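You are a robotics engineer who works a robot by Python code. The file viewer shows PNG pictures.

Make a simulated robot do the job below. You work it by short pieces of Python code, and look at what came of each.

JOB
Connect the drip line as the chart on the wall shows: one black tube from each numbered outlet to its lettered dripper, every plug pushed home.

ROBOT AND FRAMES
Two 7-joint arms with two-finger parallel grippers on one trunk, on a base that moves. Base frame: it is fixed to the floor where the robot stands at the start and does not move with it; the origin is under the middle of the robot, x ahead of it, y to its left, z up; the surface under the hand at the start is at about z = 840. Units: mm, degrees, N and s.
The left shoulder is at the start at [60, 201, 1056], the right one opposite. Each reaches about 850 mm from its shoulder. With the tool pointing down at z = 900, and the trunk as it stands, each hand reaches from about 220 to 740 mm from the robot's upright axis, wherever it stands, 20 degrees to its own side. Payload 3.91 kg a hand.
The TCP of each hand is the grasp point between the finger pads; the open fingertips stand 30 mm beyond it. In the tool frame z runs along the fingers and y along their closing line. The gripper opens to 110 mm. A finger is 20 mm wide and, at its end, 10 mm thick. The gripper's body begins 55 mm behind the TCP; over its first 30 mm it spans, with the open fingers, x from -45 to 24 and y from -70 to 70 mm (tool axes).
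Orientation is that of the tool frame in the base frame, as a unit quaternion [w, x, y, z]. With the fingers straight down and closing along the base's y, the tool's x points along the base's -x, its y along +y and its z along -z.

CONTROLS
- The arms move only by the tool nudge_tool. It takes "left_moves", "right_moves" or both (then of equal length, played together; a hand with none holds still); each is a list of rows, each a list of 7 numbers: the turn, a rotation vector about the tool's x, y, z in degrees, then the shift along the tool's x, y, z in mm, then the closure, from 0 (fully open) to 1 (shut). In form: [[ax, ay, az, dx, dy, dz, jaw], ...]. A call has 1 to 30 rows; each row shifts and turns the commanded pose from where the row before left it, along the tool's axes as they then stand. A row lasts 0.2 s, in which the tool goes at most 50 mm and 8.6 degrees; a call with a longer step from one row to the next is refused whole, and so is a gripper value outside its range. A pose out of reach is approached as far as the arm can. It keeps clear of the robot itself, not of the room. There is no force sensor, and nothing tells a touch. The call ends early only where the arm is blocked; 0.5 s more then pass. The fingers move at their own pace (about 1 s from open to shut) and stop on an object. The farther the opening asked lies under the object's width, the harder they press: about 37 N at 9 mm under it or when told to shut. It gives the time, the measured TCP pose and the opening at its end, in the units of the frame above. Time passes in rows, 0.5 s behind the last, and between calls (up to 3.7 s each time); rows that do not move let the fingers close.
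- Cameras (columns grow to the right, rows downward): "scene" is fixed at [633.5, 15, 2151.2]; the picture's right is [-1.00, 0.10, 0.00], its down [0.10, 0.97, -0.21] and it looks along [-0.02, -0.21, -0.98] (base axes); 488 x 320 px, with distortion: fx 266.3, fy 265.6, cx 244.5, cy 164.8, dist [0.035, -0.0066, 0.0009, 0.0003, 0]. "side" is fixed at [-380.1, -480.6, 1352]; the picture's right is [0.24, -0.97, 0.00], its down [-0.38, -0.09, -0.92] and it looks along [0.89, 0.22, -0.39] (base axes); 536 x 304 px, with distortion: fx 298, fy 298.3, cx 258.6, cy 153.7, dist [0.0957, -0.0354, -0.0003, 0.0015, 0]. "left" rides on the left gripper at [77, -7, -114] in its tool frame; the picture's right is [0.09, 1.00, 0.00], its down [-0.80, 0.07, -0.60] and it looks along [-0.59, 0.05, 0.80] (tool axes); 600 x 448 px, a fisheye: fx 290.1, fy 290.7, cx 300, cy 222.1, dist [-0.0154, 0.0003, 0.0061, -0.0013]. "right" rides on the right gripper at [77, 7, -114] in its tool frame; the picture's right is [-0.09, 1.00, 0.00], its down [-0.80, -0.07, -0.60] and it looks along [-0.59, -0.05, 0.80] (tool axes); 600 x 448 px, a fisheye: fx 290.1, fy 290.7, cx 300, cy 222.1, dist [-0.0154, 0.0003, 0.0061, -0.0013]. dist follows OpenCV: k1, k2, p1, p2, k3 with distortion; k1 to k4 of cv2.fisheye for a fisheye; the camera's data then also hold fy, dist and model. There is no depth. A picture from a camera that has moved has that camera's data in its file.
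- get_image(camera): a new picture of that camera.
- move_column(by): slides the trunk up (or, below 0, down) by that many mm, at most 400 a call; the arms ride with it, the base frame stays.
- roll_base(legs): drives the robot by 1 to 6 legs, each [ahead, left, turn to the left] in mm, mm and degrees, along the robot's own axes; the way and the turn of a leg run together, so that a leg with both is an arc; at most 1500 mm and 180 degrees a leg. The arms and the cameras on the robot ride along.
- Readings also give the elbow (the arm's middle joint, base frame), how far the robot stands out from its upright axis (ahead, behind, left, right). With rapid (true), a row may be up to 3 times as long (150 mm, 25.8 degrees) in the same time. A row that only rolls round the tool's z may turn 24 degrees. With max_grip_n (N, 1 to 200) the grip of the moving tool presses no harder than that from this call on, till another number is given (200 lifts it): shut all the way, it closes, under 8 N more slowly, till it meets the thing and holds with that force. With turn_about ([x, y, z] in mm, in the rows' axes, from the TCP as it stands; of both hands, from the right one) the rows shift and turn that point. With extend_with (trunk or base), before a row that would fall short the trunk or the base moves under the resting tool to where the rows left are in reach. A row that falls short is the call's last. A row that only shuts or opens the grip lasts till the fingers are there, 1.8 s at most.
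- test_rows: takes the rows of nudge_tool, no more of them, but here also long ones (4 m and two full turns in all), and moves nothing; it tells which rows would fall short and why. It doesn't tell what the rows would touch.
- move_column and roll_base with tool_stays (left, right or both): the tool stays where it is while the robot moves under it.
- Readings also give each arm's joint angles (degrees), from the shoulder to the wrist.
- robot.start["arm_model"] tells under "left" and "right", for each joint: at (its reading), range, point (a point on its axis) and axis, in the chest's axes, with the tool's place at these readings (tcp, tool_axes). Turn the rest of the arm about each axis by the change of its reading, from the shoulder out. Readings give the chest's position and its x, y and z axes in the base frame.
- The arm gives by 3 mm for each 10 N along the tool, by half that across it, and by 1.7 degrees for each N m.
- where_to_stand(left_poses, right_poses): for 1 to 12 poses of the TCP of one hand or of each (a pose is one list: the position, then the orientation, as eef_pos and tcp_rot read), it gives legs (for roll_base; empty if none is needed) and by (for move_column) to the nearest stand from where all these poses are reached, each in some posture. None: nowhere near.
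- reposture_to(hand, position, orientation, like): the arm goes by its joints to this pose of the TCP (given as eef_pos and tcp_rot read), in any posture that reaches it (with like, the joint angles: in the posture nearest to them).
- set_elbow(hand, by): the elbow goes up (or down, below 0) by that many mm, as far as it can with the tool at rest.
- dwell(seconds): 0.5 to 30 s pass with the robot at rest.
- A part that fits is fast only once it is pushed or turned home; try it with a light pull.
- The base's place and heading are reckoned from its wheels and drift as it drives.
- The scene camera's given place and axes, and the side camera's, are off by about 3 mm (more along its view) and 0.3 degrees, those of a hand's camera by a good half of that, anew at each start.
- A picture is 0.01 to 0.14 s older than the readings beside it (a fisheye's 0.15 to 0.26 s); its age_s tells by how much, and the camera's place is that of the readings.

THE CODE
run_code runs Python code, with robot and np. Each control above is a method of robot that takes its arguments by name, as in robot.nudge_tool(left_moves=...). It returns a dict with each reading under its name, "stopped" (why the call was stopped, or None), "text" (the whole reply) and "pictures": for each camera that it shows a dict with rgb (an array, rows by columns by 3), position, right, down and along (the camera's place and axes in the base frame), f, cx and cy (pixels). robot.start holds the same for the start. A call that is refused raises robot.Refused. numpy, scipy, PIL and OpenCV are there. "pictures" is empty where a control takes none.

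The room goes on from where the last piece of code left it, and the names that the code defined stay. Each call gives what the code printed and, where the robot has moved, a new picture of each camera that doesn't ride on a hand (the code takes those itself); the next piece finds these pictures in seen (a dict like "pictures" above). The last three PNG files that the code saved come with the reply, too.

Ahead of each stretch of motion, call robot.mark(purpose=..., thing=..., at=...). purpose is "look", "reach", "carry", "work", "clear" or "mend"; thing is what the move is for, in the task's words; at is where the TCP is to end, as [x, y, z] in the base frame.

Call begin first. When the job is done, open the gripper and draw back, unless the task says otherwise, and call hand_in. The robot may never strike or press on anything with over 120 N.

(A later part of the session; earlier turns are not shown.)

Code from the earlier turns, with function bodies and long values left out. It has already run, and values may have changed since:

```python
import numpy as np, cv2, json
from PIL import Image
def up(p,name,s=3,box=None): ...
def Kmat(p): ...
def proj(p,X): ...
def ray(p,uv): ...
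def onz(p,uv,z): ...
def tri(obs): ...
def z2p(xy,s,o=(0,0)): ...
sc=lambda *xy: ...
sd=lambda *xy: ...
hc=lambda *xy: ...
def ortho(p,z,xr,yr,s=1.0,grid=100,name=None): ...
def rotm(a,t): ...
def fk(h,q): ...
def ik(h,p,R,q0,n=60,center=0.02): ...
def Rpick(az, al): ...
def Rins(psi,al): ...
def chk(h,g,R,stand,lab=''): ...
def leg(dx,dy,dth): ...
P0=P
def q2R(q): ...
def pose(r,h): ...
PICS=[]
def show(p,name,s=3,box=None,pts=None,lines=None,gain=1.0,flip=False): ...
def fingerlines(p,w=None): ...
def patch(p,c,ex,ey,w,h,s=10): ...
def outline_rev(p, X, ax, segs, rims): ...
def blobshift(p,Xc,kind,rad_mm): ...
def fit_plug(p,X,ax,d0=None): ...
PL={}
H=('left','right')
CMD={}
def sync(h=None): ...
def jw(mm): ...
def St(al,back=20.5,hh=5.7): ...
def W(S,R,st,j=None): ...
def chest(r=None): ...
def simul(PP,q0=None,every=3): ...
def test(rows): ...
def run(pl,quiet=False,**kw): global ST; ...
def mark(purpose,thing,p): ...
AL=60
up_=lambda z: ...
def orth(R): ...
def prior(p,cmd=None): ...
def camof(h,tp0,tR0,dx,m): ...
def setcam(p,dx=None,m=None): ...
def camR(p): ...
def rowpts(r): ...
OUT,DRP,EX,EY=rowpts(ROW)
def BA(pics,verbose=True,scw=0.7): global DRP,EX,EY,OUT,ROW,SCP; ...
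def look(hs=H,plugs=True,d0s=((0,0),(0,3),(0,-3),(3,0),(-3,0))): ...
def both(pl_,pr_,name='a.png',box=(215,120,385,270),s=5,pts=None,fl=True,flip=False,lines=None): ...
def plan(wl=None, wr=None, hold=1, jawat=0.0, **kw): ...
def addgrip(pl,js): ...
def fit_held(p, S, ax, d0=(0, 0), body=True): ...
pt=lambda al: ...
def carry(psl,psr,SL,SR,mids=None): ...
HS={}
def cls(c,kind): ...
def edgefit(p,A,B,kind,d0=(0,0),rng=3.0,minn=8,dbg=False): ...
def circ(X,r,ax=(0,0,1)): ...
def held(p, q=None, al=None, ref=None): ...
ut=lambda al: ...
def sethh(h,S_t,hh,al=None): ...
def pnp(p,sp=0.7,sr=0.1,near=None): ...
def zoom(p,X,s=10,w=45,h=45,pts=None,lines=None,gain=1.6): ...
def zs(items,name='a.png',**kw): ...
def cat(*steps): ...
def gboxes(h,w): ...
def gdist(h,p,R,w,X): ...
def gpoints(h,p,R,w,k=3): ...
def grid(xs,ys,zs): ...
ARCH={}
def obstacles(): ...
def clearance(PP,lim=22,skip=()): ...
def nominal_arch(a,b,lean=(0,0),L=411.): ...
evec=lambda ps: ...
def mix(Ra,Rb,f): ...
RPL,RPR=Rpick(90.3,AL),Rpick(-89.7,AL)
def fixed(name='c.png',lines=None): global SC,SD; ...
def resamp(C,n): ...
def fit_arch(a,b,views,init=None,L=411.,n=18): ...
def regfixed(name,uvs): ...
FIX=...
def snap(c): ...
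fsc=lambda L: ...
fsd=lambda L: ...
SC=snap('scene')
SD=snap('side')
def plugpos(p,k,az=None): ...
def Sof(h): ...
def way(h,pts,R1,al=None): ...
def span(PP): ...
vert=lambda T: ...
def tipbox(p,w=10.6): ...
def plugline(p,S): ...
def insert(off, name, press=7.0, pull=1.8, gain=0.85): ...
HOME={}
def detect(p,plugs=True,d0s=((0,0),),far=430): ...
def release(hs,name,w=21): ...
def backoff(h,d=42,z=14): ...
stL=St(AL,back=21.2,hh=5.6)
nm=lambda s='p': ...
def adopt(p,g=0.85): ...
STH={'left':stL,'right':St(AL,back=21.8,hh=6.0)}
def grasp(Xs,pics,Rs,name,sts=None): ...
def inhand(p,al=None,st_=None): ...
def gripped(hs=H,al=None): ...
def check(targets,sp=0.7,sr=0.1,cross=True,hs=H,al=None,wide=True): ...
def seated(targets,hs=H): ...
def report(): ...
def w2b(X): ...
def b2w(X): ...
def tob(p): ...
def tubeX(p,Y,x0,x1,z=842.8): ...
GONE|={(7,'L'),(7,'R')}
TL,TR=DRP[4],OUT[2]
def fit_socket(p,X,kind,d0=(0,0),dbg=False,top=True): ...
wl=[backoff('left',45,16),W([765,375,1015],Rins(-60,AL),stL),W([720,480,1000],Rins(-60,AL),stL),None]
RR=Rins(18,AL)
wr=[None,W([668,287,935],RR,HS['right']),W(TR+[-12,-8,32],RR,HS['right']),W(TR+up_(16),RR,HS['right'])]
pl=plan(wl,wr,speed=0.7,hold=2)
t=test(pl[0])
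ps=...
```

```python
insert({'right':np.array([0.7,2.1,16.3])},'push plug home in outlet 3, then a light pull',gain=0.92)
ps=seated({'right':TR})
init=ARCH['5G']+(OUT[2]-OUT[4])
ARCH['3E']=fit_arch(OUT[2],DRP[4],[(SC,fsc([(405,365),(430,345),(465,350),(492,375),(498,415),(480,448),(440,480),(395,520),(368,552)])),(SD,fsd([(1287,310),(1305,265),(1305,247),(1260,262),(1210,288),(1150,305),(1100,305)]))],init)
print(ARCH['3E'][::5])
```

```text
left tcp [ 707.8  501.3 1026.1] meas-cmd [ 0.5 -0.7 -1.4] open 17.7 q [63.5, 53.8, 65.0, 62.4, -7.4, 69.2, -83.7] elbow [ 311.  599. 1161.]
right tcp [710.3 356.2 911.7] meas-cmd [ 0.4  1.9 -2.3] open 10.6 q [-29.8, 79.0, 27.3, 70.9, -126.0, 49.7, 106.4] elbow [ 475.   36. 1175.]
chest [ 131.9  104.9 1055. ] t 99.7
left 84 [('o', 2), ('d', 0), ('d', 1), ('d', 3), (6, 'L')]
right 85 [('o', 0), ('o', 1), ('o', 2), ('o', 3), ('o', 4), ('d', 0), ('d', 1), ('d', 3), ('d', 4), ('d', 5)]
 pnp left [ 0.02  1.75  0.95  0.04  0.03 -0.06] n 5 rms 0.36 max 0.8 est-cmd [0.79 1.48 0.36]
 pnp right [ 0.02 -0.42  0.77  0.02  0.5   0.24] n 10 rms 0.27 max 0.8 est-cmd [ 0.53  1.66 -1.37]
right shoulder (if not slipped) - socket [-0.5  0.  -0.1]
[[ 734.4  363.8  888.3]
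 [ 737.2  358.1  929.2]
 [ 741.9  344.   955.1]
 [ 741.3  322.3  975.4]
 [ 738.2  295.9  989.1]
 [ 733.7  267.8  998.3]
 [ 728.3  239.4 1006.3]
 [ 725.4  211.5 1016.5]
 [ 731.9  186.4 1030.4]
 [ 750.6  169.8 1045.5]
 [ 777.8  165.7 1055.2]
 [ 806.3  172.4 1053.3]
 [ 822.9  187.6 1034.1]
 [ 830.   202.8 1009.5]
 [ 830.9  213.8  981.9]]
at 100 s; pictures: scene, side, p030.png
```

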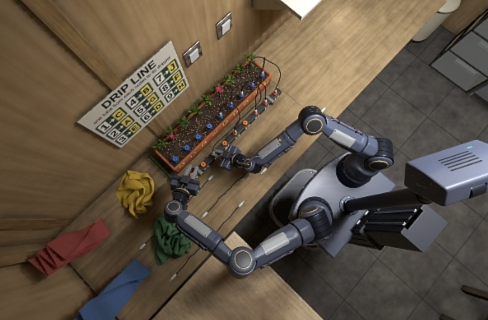

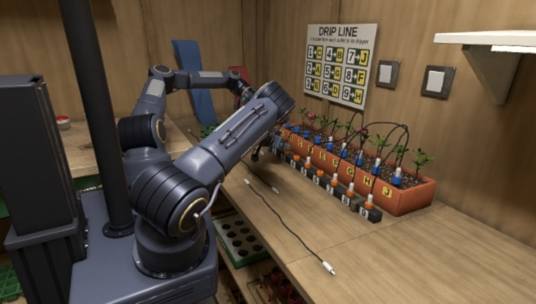

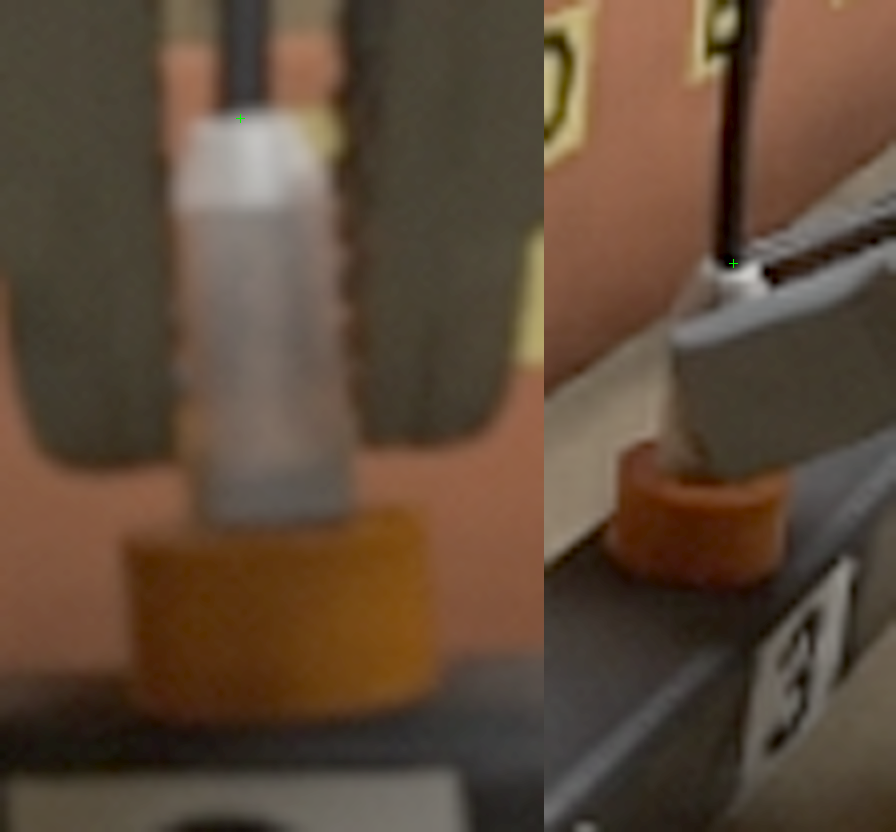

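```python
adopt(ps['left'],0.6)
release(['right'],'plug in outlet 3',19)
CMD['right'][0]=CMD['right'][0]+[0.6,1.8,0]
R0l=CMD['left'][1]
wl=[W([700,475,1000],mix(R0l,RPL,0.1),stL),W([590,400,965],mix(R0l,RPL,0.55),stL),W(PL[(6,'L')]+up_(36),RPL,stL)]
wr=[backoff('right',50,16),W([590,60,950],mix(RR,RPR,0.5),STH['right']),W(PL[(6,'R')]+up_(36),RPR,STH['right'])]
pl=plan(wl,wr,speed=0.95,hold=2); print(len(pl[0]['left'])); clearance(pl[1]); simul(pl[1],every=5); t=test(pl[0]); print(t)
```

```text
20
  near: right sockets row 0 / 20 16 tip [723. 364. 884.] 
  near: right arch3E row 0 / 20 15 tip [734. 364. 912.] [14, 41, 67, 67, 73, 86, 101, 119, 139, 158, 178, 199, 220, 237, 249, 259, 263, 266, 266, 266]
  hand-hand min 66 at row 17
left 4 [ 60.  36.  55.  82. -16.  63. -81.] e0 wrist [ 591.  559. 1188.]
left 9 [ 41.  21.  42. 103. -33.  57. -63.] e0 wrist [ 556.  411. 1199.]
left 14 [  5.  33.  29. 114. -57.  68. -26.] e0 wrist [ 521.  218. 1133.]
left 19 [-13.  44.  20. 113. -57.  75. -15.] e0 wrist [ 501.  131. 1086.]
right 4 [ -24.   53.   24.  101. -105.   41.   85.] e0 wrist [ 497.  181. 1098.]
right 9 [ -6.  31.  28. 111. -58.  48.  11.] e0 wrist [ 510.   48. 1175.]
right 14 [  4.  28.  20. 118. -59.  60. -24.] e0 wrist [ 512.  -42. 1127.]
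right 19 [  4.  29.  10. 123. -68.  61. -33.] e0 wrist [ 501.  -80. 1085.]
every row is in reach
at 101 s; pictures: scene, side
```

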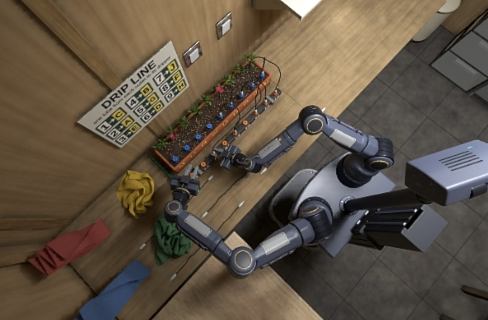

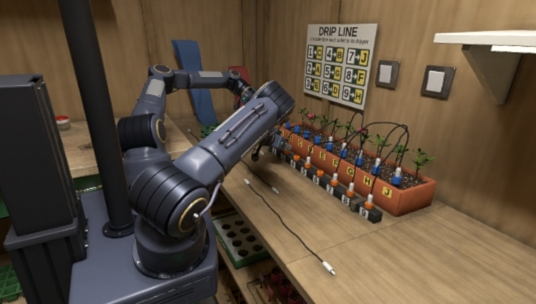

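```python
mark('reach','black tube for outlet 6 to dripper D',wl[-1][0]); run(pl)
La,Ra=look()
for p in (La,Ra): pnp(p)
A_=plugpos(La,(6,'L')); B_=plugpos(Ra,(6,'R'))
both(La,Ra,name=nm(),pts=[A_,B_],box=(205,110,395,270),s=4)
fixed(nm(),lines=list(ARCH.values()))
```

```text
left tcp [498.4 231.8 907.5] meas-cmd [-1.7 -2.  -0.6] open 17.7 q [-1.5, 48.7, 35.9, 113.8, -64.5, 83.5, -9.8] elbow [ 445.  377. 1268.]
right tcp [ 501.5 -182.8  907. ] meas-cmd [ 0.  -0.1 -0.7] open 18.5 q [19.2, 31.7, 28.8, 123.0, -73.3, 70.0, -28.9] elbow [ 357. -252. 1304.]
chest [ 130.5  102.4 1056.5] t 105.4
left 86 [('o', 1), ('o', 2), ('o', 3), ('o', 5), (6, 'L')]
right 87 [('o', 8), (6, 'R')]
 pnp left [-1.55 -3.5   0.51 -0.01 -0.01 -0.05] n 5 rms 0.25 max 0.4 est-cmd [-3.04 -5.25  0.32]
 pnp right [-0.65 -3.63 -0.66 -0.06  0.06  0.12] n 2 rms 0.25 max 0.5 est-cmd [-0.93 -3.48 -0.64]
(6, 'L') [500.3 261.7 846.7] was [499.9 261.3 846.7] 17 0.08
(6, 'R') [ 501.6 -211.3  846.7] was [ 501.6 -210.9  846.7] 17 0.05
at 105 s; pictures: scene, side, p031.png, p032.png
```

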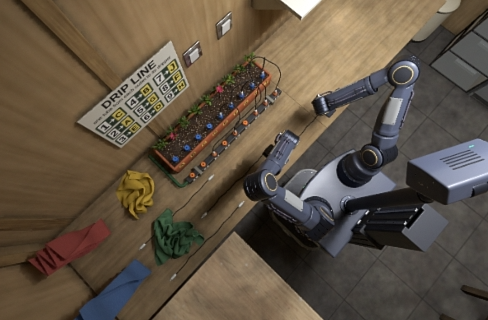

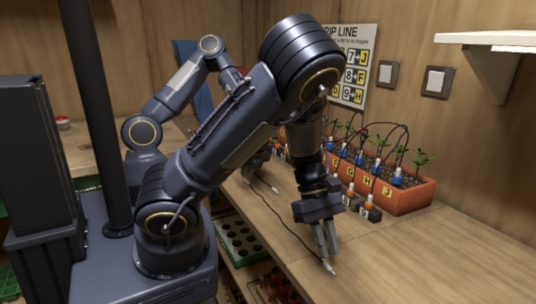

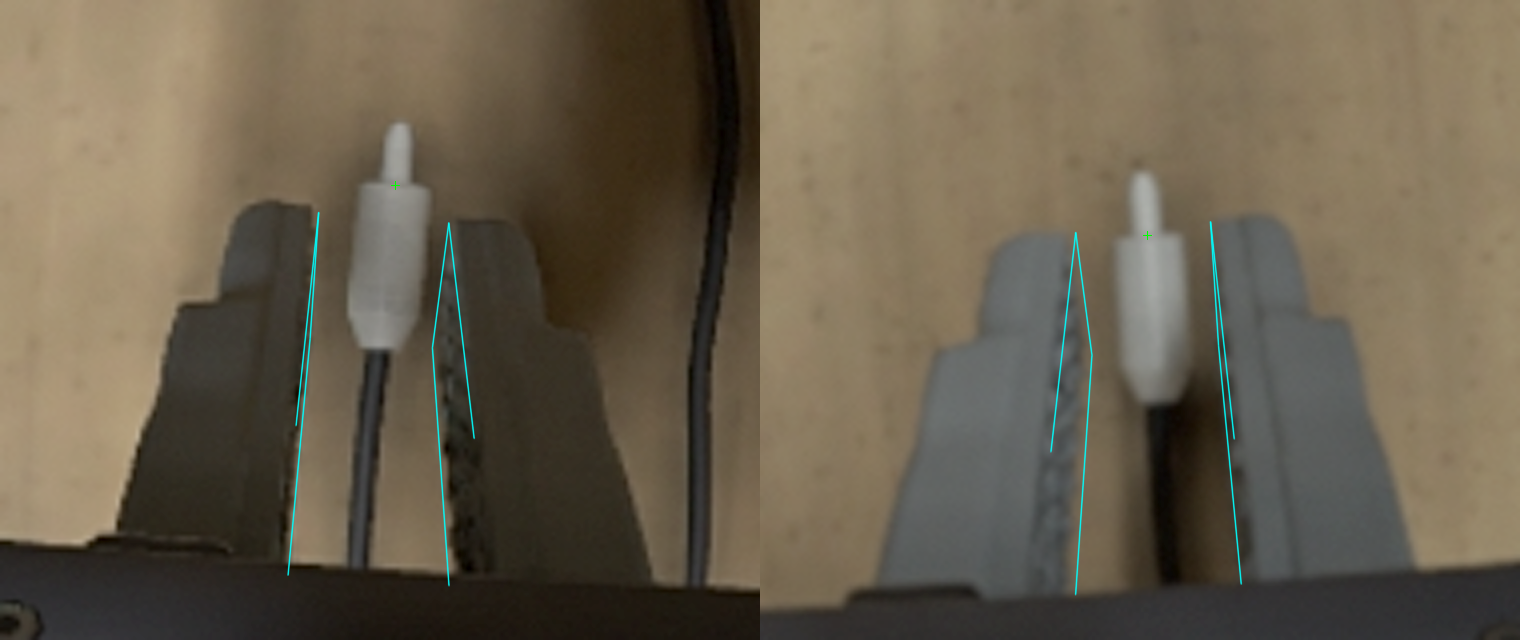

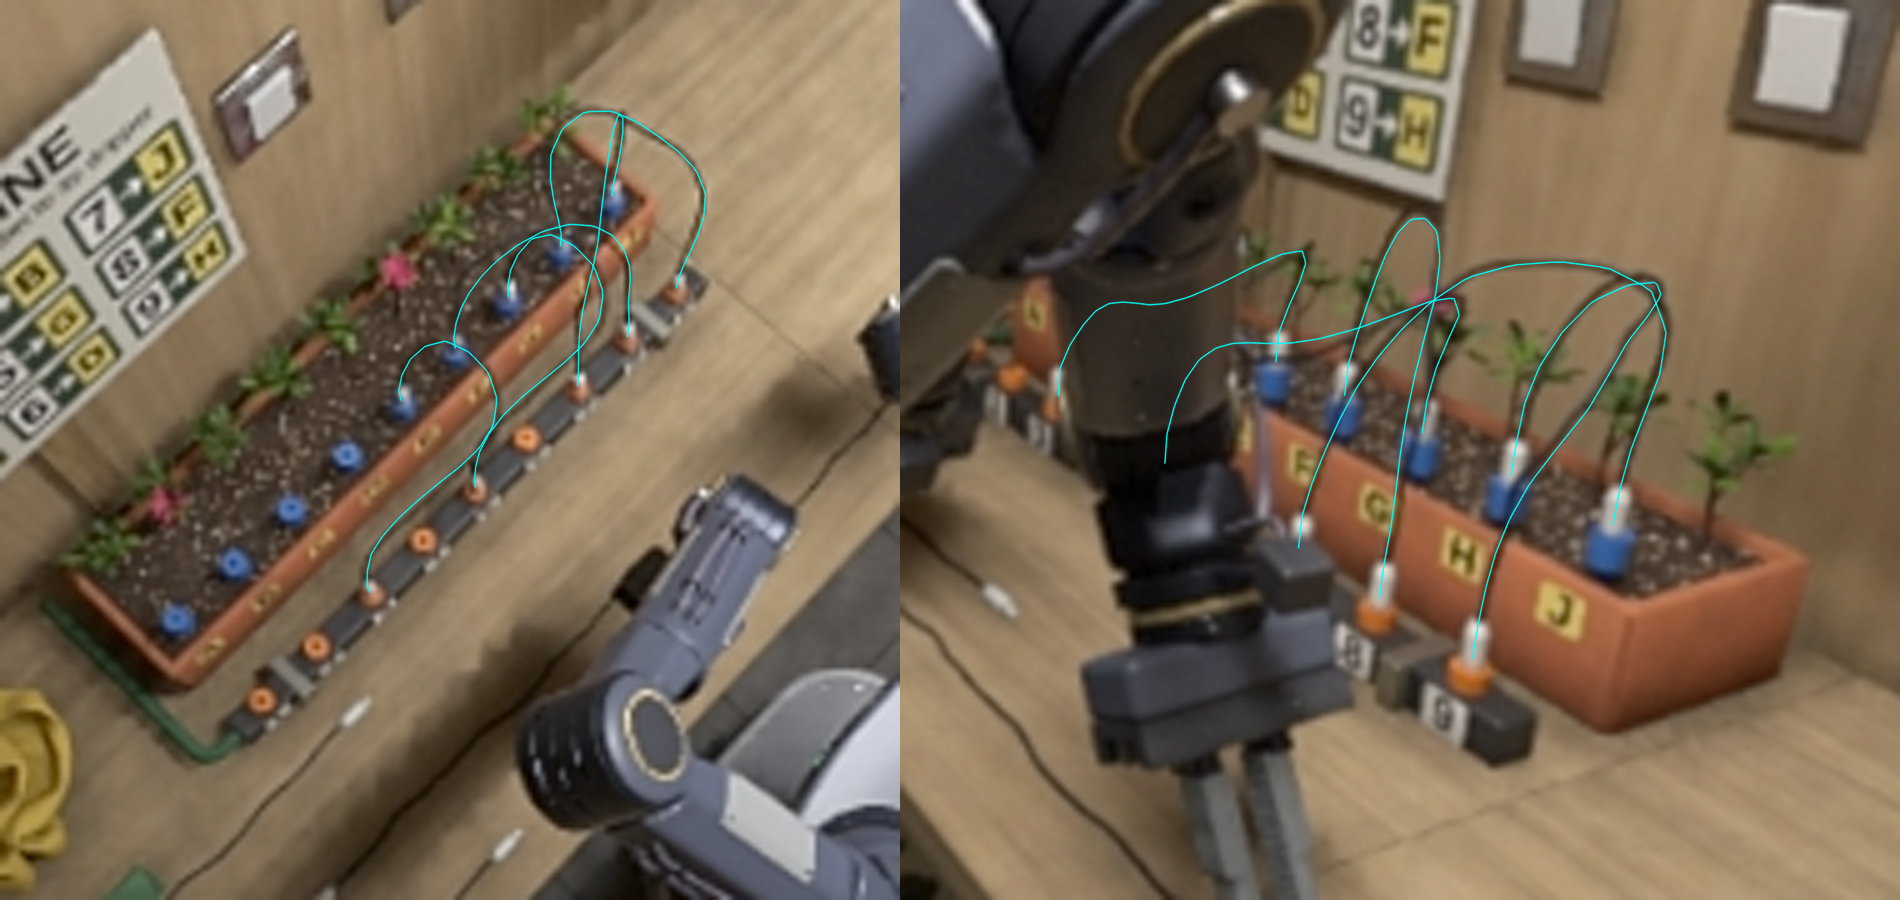

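```python
def adopt(p,g=0.95):
    h=p['cam']; CMD[h][0]=CMD[h][0]+g*(p['tp']-CMD[h][0]); CMD[h][1]=mix(CMD[h][1],p['tR'],min(g,0.8))
grasp({'left':A_,'right':B_},[La,Ra],{'left':RPL,'right':RPR},'plugs of the black tube for outlet 6 to dripper D')
GONE|={(6,'L'),(6,'R')}
La,Ra=gripped()
RL,RR=Rins(-66,AL),Rins(12,AL); TL,TR=DRP[3],OUT[5]
wl=way('left',[(Sof('left')+[10,-12,55],0.04),([640,300,1040],0.55),([790,345,1055],0.97),(TL+[-2,10,38],1),(TL+up_(16),1)],RL)
wr=way('right',[(Sof('right')+[5,20,55],0.04),([560,-10,975],0.55),([660,110,960],0.97),(TR+[-18,-4,32],1),(TR+up_(16),1)],RR)
pl=plan(wl,wr,speed=0.8,hold=2); print(len(pl[0]['left'])); clearance(pl[1]); simul(pl[1],every=5); t=test(pl[0]); print(t); span(pl[1])
```

```text
left tcp [501.5 235.9 871.1] meas-cmd [ 1.1  1.8 -1. ] open 10.4 q [-1.0, 53.2, 32.4, 113.6, -68.7, 80.1, -7.2] elbow [ 463.  372. 1248.]
right tcp [ 501.4 -179.6  871.4] meas-cmd [-0.   3.6 -0.3] open 10.6 q [19.5, 38.5, 27.3, 122.9, -78.8, 69.2, -22.6] elbow [ 387. -256. 1282.]
chest [ 130.7  102.4 1056.7] t 107.3
left 90 []
right 91 [('o', 7), ('o', 8)]
 pnp left [0. 0. 0. 0. 0. 0.] n 0 rms 0.00 max 0.0 est-cmd [ 1.49  2.39 -0.9 ]
left in hand [10.6 -0.2 35. ] hh seen 6.4 back 20.3 17
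 pnp right [ 0.01 -0.87 -1.12 -0.04  0.07 -0.06] n 2 rms 0.16 max 0.3 est-cmd [-0.29  3.08 -0.8 ]
right in hand [13.6 -0.2 36.7] hh seen 6.8 back 23.8 17
25
  near: left sockets row 22 / 25 19 tip [819. 290. 948.] 
  near: left plants row 22 / 25 15 body [ 885.  380. 1030.] 
  hand-hand min 60 at row 1
left 4 [  5.  33.  35. 107. -52.  72. -29.] e0 wrist [ 541.  198. 1173.]
left 9 [ 22.  25.  38.  93. -28.  65. -55.] e0 wrist [ 591.  326. 1253.]
left 14 [ 33.  34.  41.  74.  -8.  65. -73.] e0 wrist [ 653.  445. 1244.]
left 19 [ 34.  53.  44.  52.   4.  66. -81.] e0 wrist [ 723.  511. 1166.]
left 24 [ 31.  62.  42.  51.   4.  59. -85.] e0 wrist [ 748.  475. 1093.]
right 4 [ 14.  24.  31. 120. -59.  62. -22.] e0 wrist [ 499.  -59. 1150.]
right 9 [  6.  17.  31. 121. -52.  46.   2.] e0 wrist [ 474.  -29. 1192.]
right 14 [-12.  23.  17. 123. -88.  28.  64.] e0 wrist [ 462.   11. 1160.]
right 19 [ -12.   44.   22.  116. -134.   48.  123.] e0 wrist [ 486.   77. 1082.]
right 24 [  -8.   57.   24.  104. -141.   50.  122.] e0 wrist [ 537.   99. 1032.]
every row is in reach
span [408 392 377 364 353 341 331 321 312 303 295 290 288 286 285 284 283 283 281 257 228 202 188 188 188]
at 107 s; pictures: scene, side, p033.png
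```

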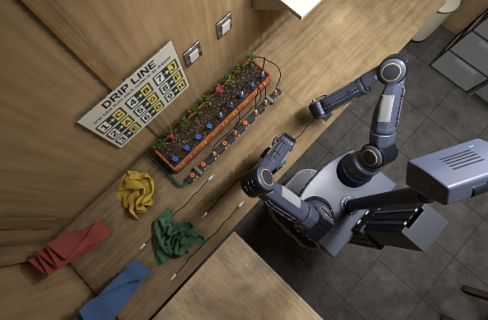

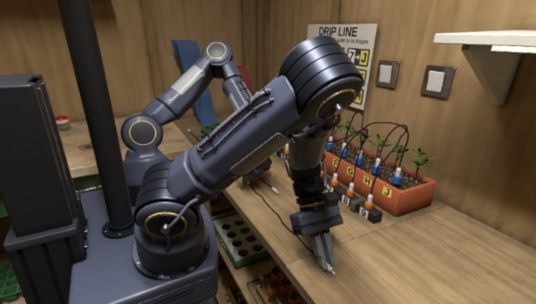

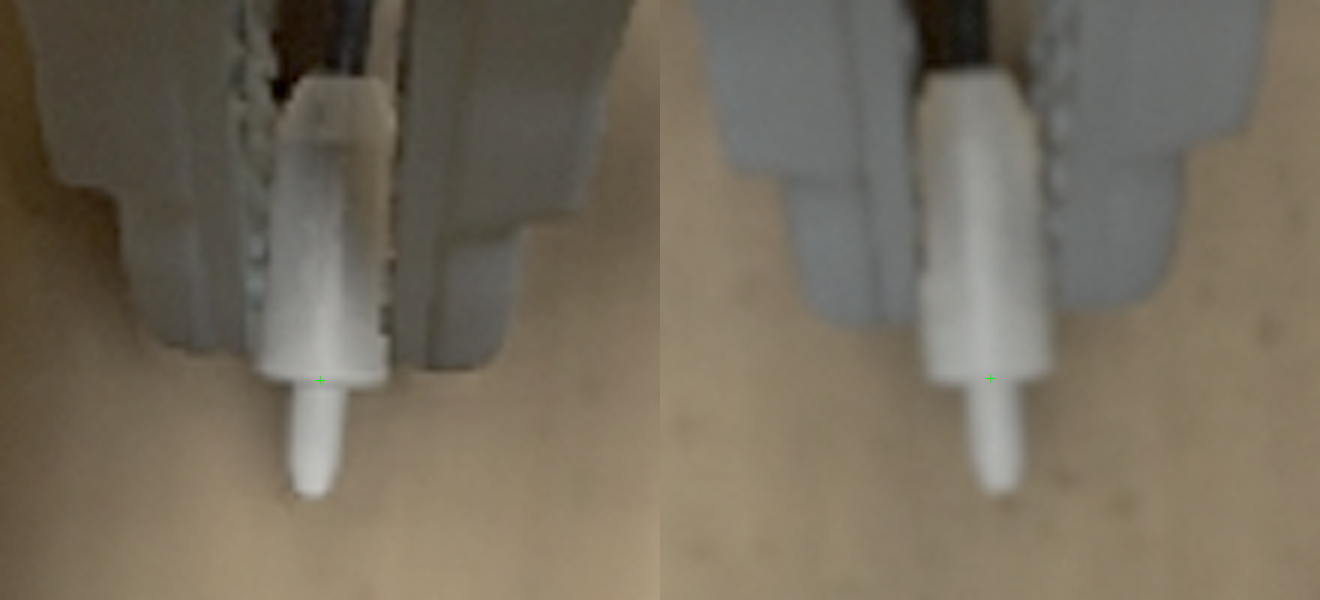

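```python
d_={'left':np.array([0.8,1.3,-0.3]),'right':np.array([-0.2,2.5,-0.4])}
for h in H: CMD[h][0]=CMD[h][0]+d_[h]
wl=way('left',[(Sof('left')+[10,-12,55],0.04),([640,300,1040],0.55),([790,340,1050],0.97),(TL+[-2,10,38],1),(TL+up_(16),1)],RL)
wr=way('right',[(Sof('right')+[5,20,55],0.04),([560,-10,975],0.55),([662,115,960],0.97),(TR+[-18,-4,32],1),(TR+up_(16),1)],RR)
pl=plan(wl,wr,speed=0.8,hold=3)
mark('carry','black tube to dripper D and outlet 6',wl[-1][0]); run(pl)
ps,off=check({'left':TL,'right':TR}); fixed(nm())
```

```text
left tcp [820.3 316.5 989.3] meas-cmd [-0.2  3.6 -1. ] open 10.4 q [37.8, 69.0, 64.9, 52.2, -21.5, 59.9, -73.7] elbow [ 438.  530. 1102.]
right tcp [713.7 134.8 931. ] meas-cmd [ 2.6 -1.   1.1] open 10.6 q [-4.4, 58.5, 29.3, 104.0, -140.8, 52.2, 117.8] elbow [ 474. -140. 1228.]
chest [ 131.6  103.6 1057. ] t 113.4
left 92 [('d', 2), ('d', 3)]
right 93 [('o', 1), ('o', 2), ('o', 3), ('o', 4), ('o', 5), ('o', 6), ('o', 7), ('d', 1), ('d', 2), ('d', 3), ('d', 4), ('d', 6), ('d', 7), ('d', 8)]
 pnp left [ 1.63  0.37 -0.34 -0.06 -0.01  0.05] n 2 rms 0.14 max 0.2 est-cmd [ 1.59  4.08 -1.76]
 pnp right [ 0.05 -0.99  1.22 -0.04 -0.05  0.04] n 14 rms 0.34 max 1.1 est-cmd [ 2.8  -1.7   2.38]
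  held left by left [ 0.9 -5.5] 12 -0.43 0.12
   left in tool [13.3  0.  36.1] was [10.6 -0.2 35. ]
left shoulder - socket [ 1.8  4.5 11.4]
  held right by right [-0.3  0.6] 10 -0.20 0.20
   right in tool [13.3 -0.4 36.5] was [13.6 -0.2 36.7]
right shoulder - socket [ 2.9 -2.1 18.7]
at 113 s; pictures: scene, side, p034.png, p035.png, p036.png
```

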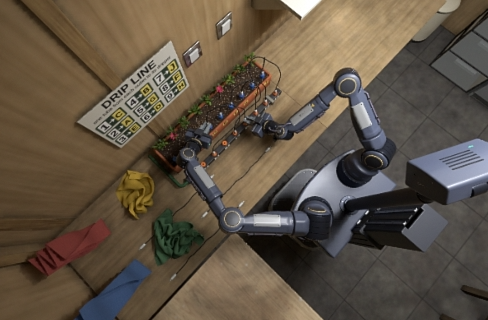

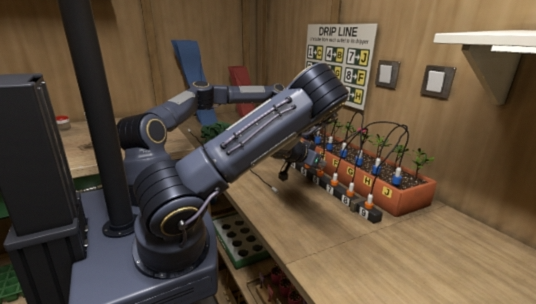

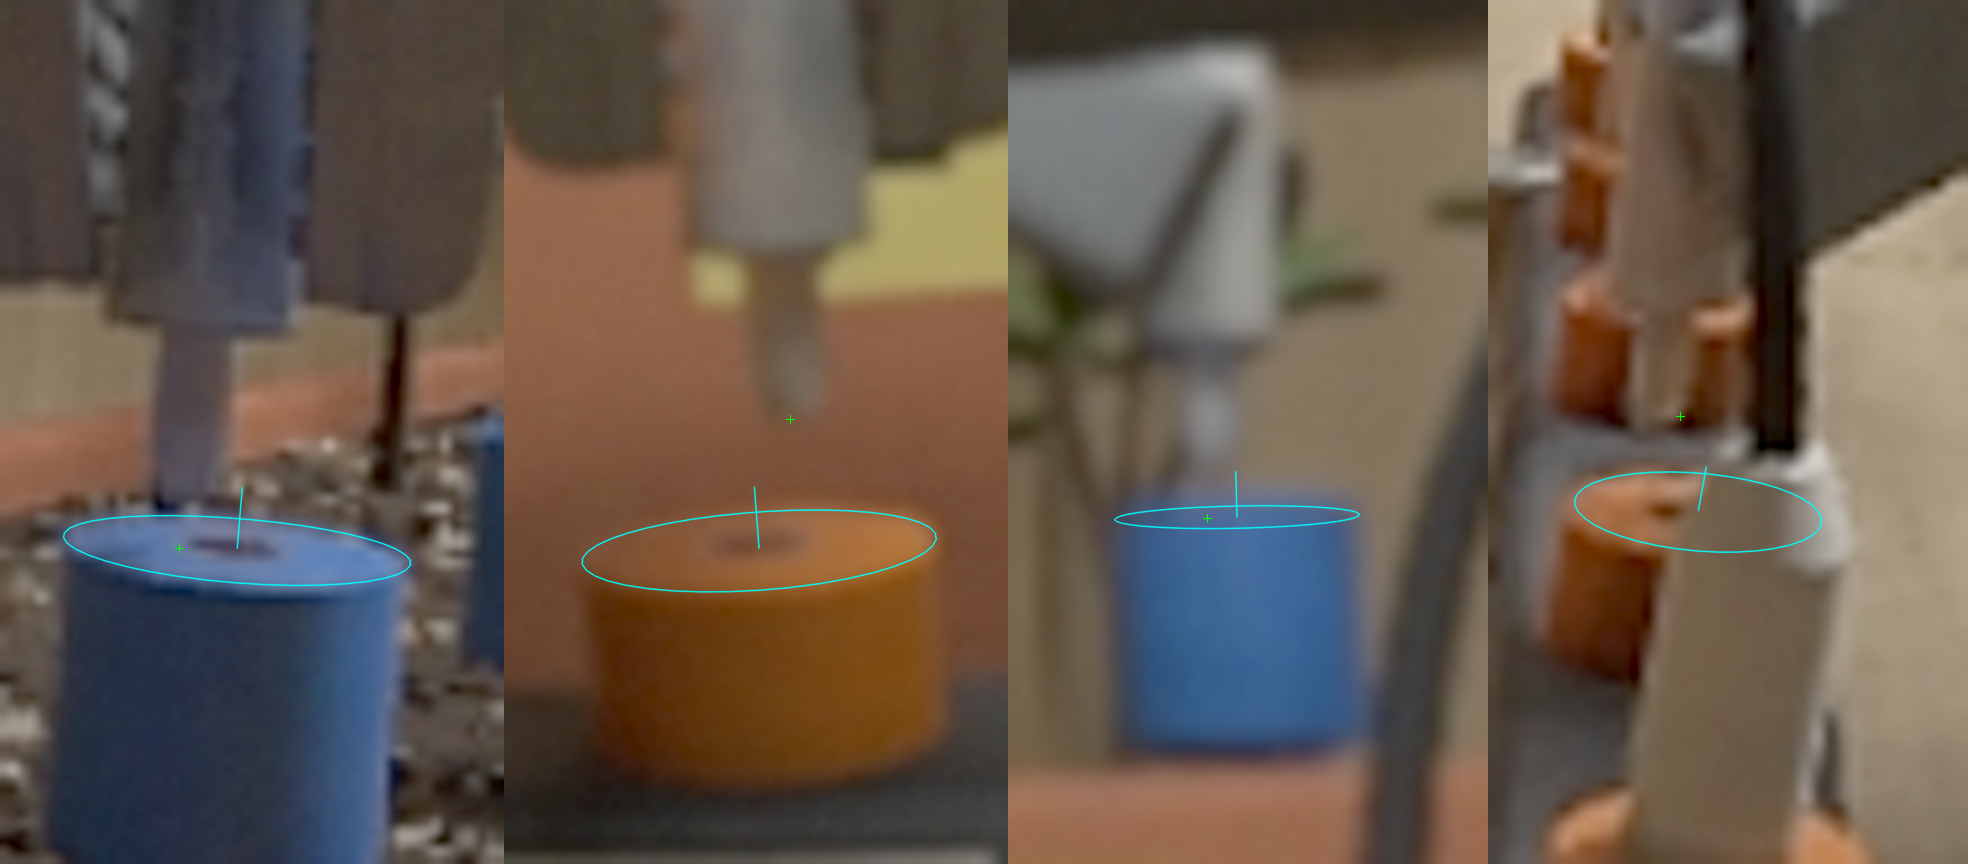

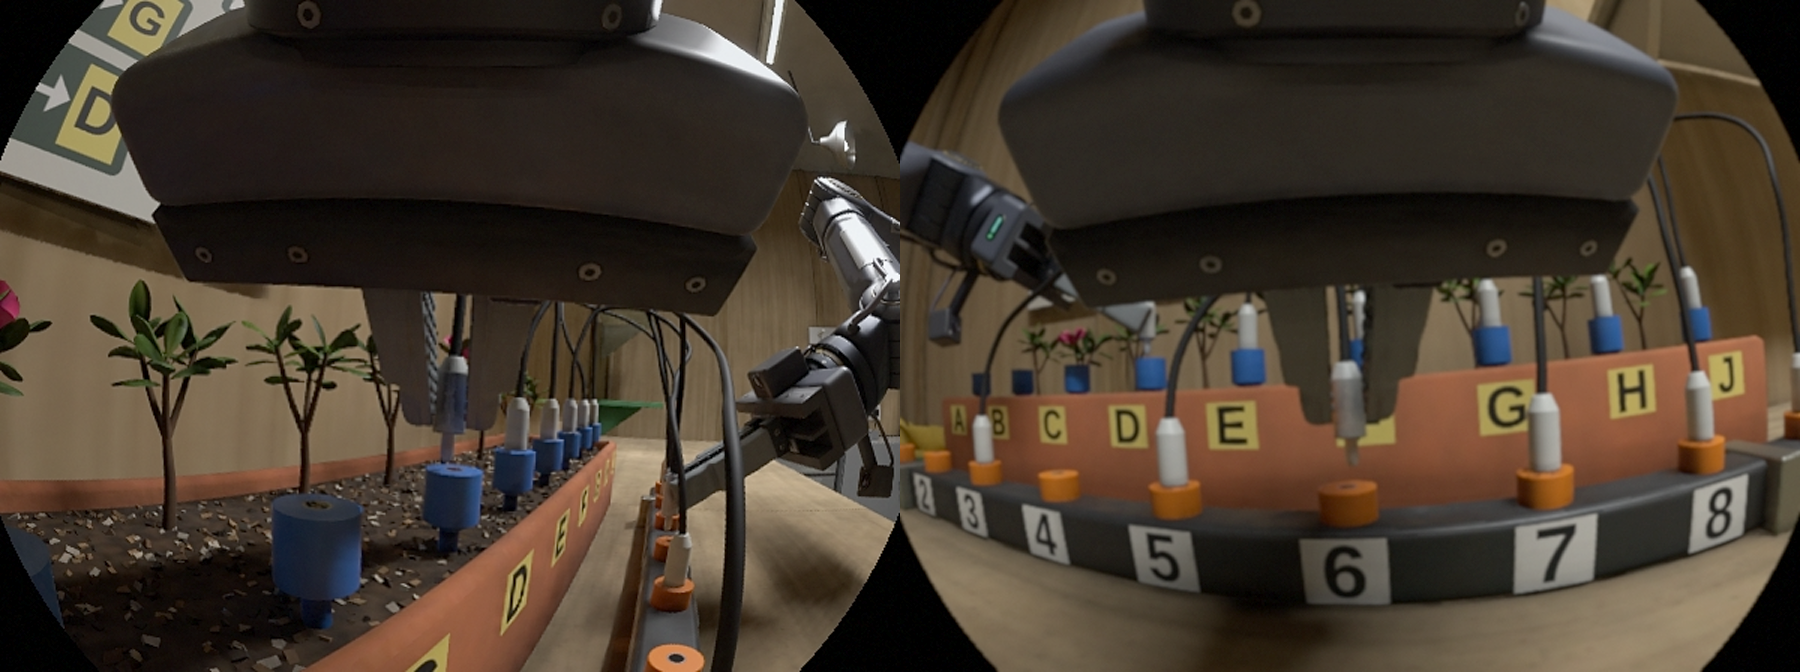

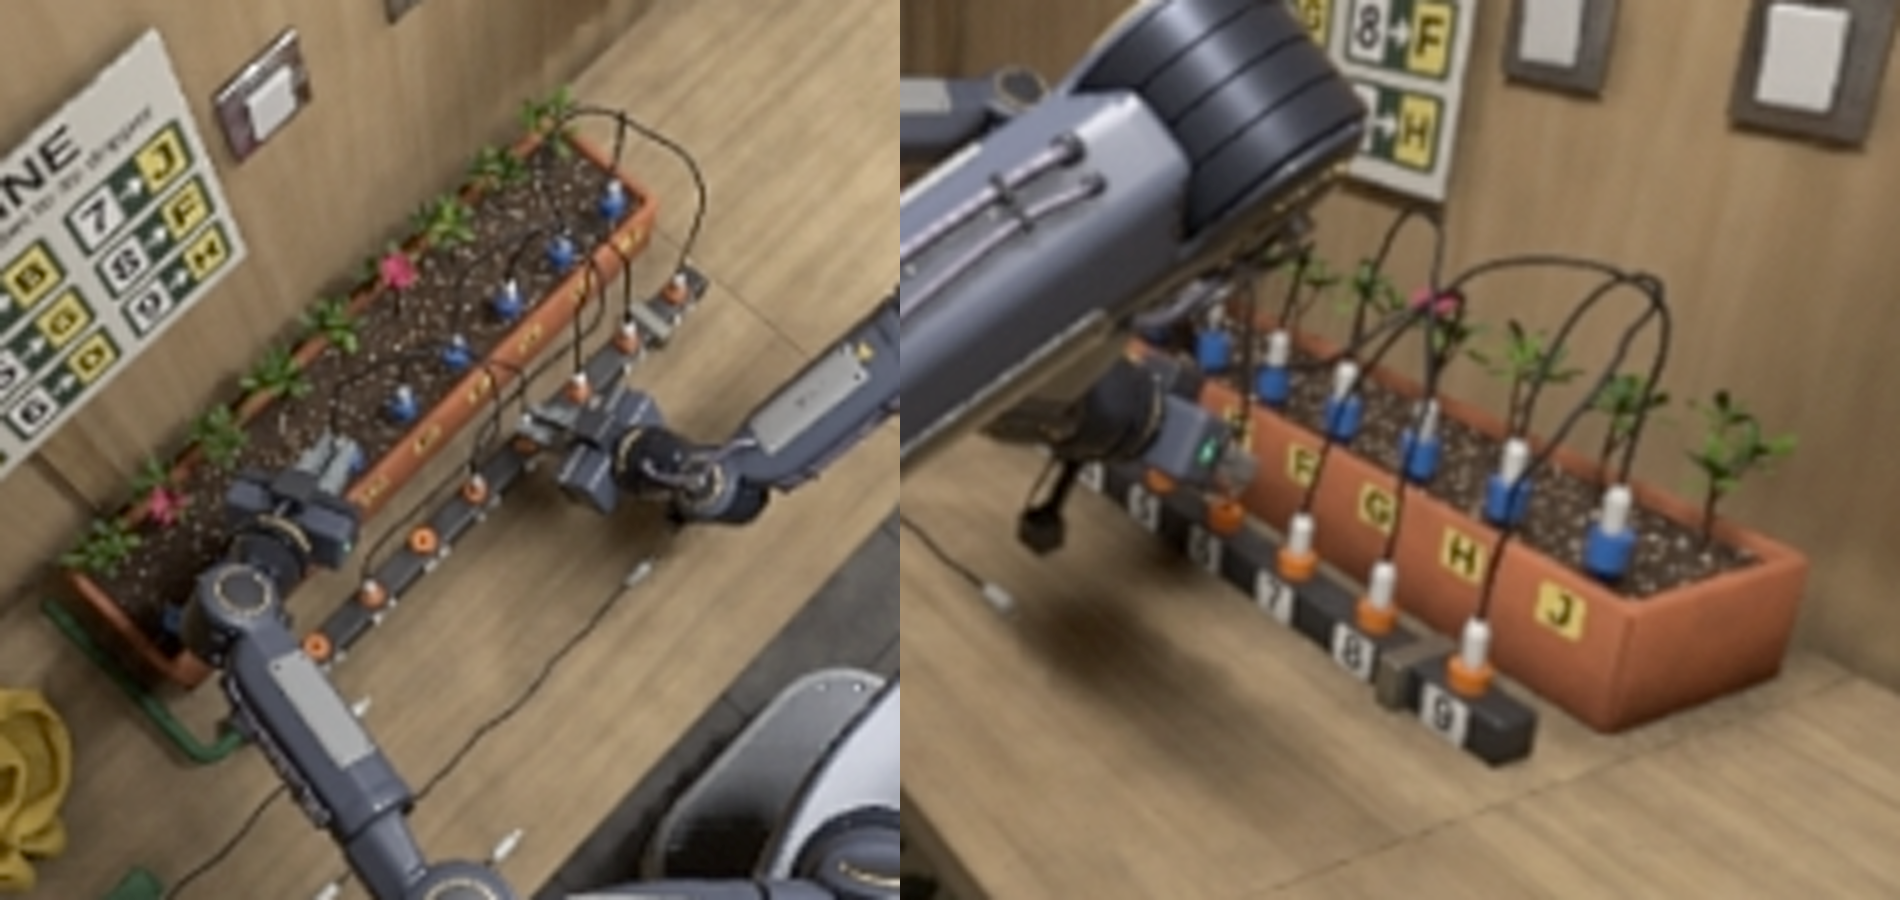

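```python
def insert(off,name,press=7.0,pull=1.8,gain=0.95):
    a={};b={};c={}
    for h,o in off.items():
        p,R,j=CMD[h]; p0=p-np.array([o[0]*gain,o[1]*gain,o[2]])
        c[h]=[(p0+up_(min(13.2,o[2]-0.5)),R,None)]; a[h]=[(p0-up_(press),R,None)]; b[h]=[(p0+up_(pull),R,None)]; HOME[h]=p0
    mark('work',name,HOME[list(off)[0]])
    run(cat((c.get('left'),c.get('right'),dict(speed=1,minrows=2,hold=0)),(a.get('left'),a.get('right'),dict(speed=0.11,hold=2)),(b.get('left'),b.get('right'),dict(speed=0.12,hold=1))))
insert({'left':np.array([1.7,4.5,14.2]),'right':np.array([3.0,-2.0,18.7])},'push plugs home in dripper D and outlet 6, then a light pull')
ps=seated({'left':TL,'right':TR})
```

```text
left tcp [820.1 311.6 973.2] meas-cmd [ 1.3  2.9 -4.7] open 10.4 q [38.2, 69.8, 64.1, 53.7, -21.6, 58.1, -74.2] elbow [ 437.  530. 1101.]
right tcp [710.2 135.6 913. ] meas-cmd [ 2.  -2.1 -0. ] open 10.6 q [-3.8, 60.9, 29.1, 104.5, -143.7, 53.8, 120.1] elbow [ 486. -136. 1221.]
chest [ 132.5  105.2 1057. ] t 116.2
left 96 [('o', 4)]
right 97 [('o', 1), ('o', 2), ('o', 4), ('o', 5), ('o', 6), ('o', 7), ('d', 3), ('d', 4), ('d', 7), ('d', 8)]
 pnp left [ 0.35 -0.31  0.8  -0.07  0.02  0.04] n 1 rms 0.04 max 0.1 est-cmd [ 1.19  2.84 -3.09]
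 pnp right [ 0.4  -0.13  0.79  0.    0.33  0.22] n 10 rms 0.23 max 0.6 est-cmd [ 2.04 -1.95  0.87]
left shoulder (if not slipped) - socket [-0.5 -1.4  0.5]
right shoulder (if not slipped) - socket [-1.1  0.  -0.2]
at 116 s; pictures: scene, side, p037.png
```

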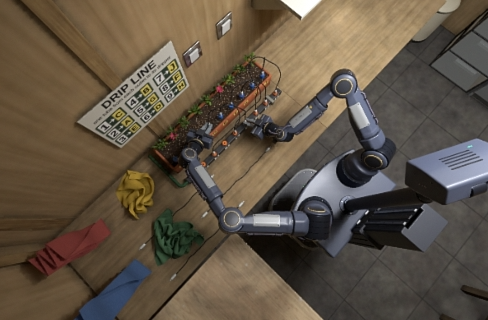

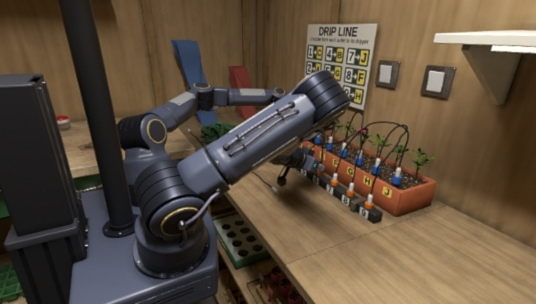

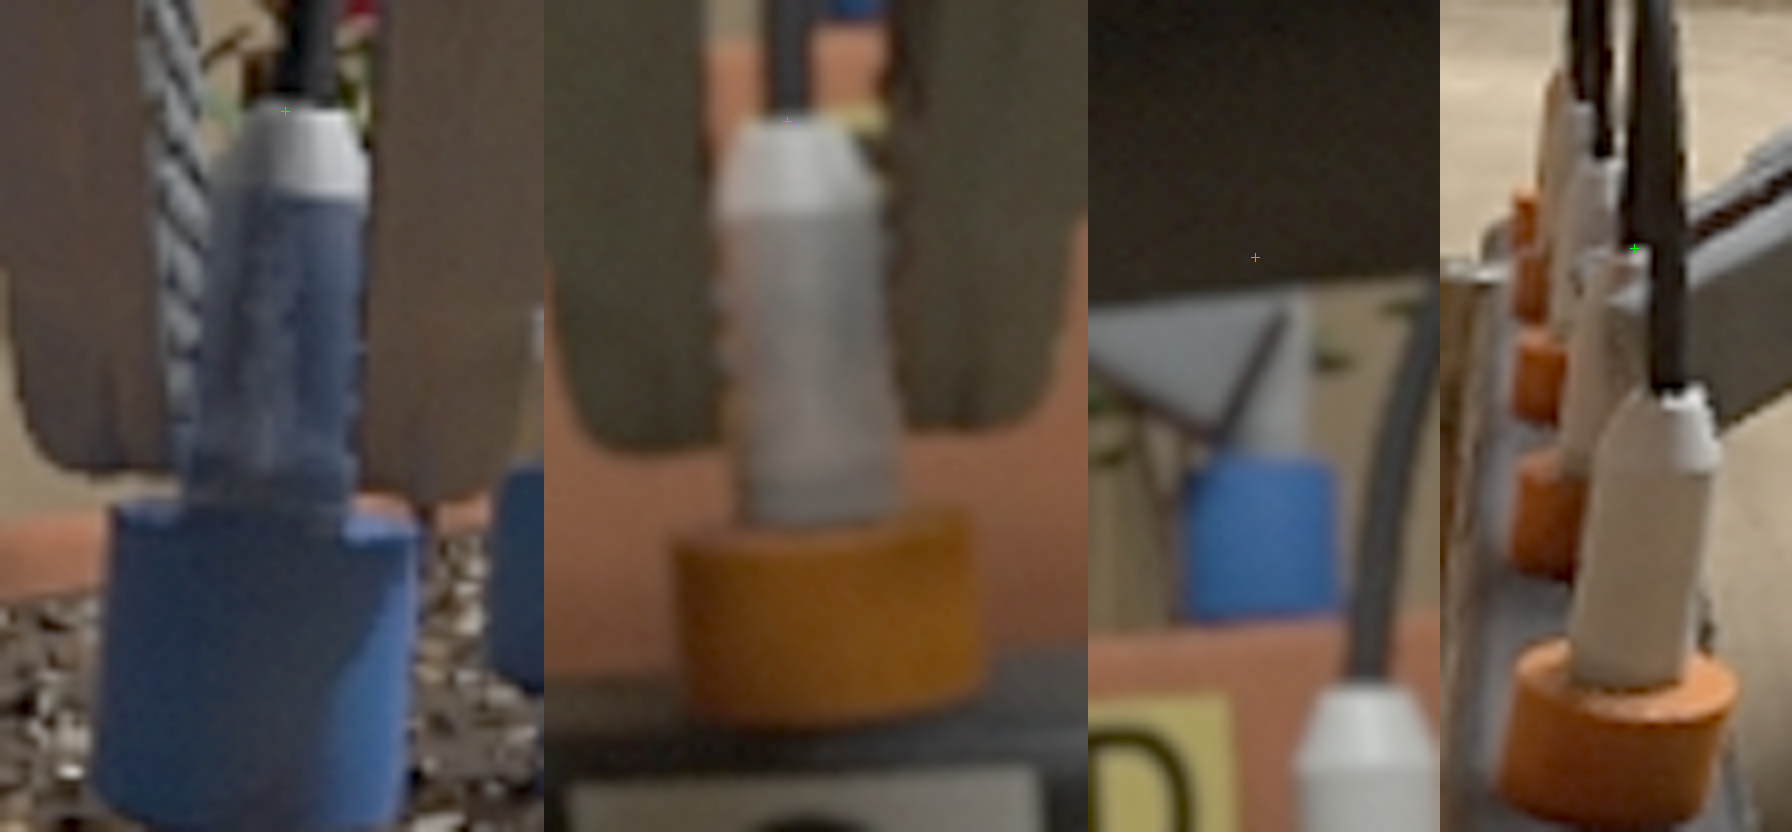

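```python
a=show(PICS[56],None,3,(100,0,500,200),None,None,1.4)
b=show(PICS[75],None,7,(470,80,600,165),None,None,1.5,True)
Image.fromarray(a).save(nm()); Image.fromarray(b).save(nm())
SC=snap('scene'); 
def orthob(p,z,xr,yr,s):
    xs=np.arange(xr[1],xr[0],-1/s); ys=np.arange(yr[1],yr[0],-1/s); Y,X=np.meshgrid(ys,xs)
    uv=proj(p,np.c_[X.ravel(),Y.ravel(),np.full(X.size,z)]).astype(np.float32)
    im=cv2.remap(p['rgb'],uv[:,0].reshape(X.shape),uv[:,1].reshape(X.shape),cv2.INTER_CUBIC)
    for x in np.arange(np.ceil(xr[0]/50)*50,xr[1],50):
        r=int((xr[1]-x)*s); cv2.putText(im,str(int(x)),(2,r+4),0,0.4,(255,255,0),1)
        for y in np.arange(np.ceil(yr[0]/50)*50,yr[1],50): cv2.drawMarker(im,(int((yr[1]-y)*s),r),(0,255,255),cv2.MARKER_CROSS,5,1)
    for y in np.arange(np.ceil(yr[0]/50)*50,yr[1],50): cv2.putText(im,str(int(y)),(int((yr[1]-y)*s)-12,12),0,0.4,(255,255,0),1)
    return im
SC0=dict(tob(P0['scene'])); SC0.update(FIX['scene']); SC0['cam']='scene'
Image.fromarray(np.vstack([orthob(SC0,846,(420,780),(380,1000),2),orthob(SC,846,(420,780),(380,1000),2)])).save(nm())
```

```text
at 116 s; pictures: p038.png, p039.png, p040.png
```

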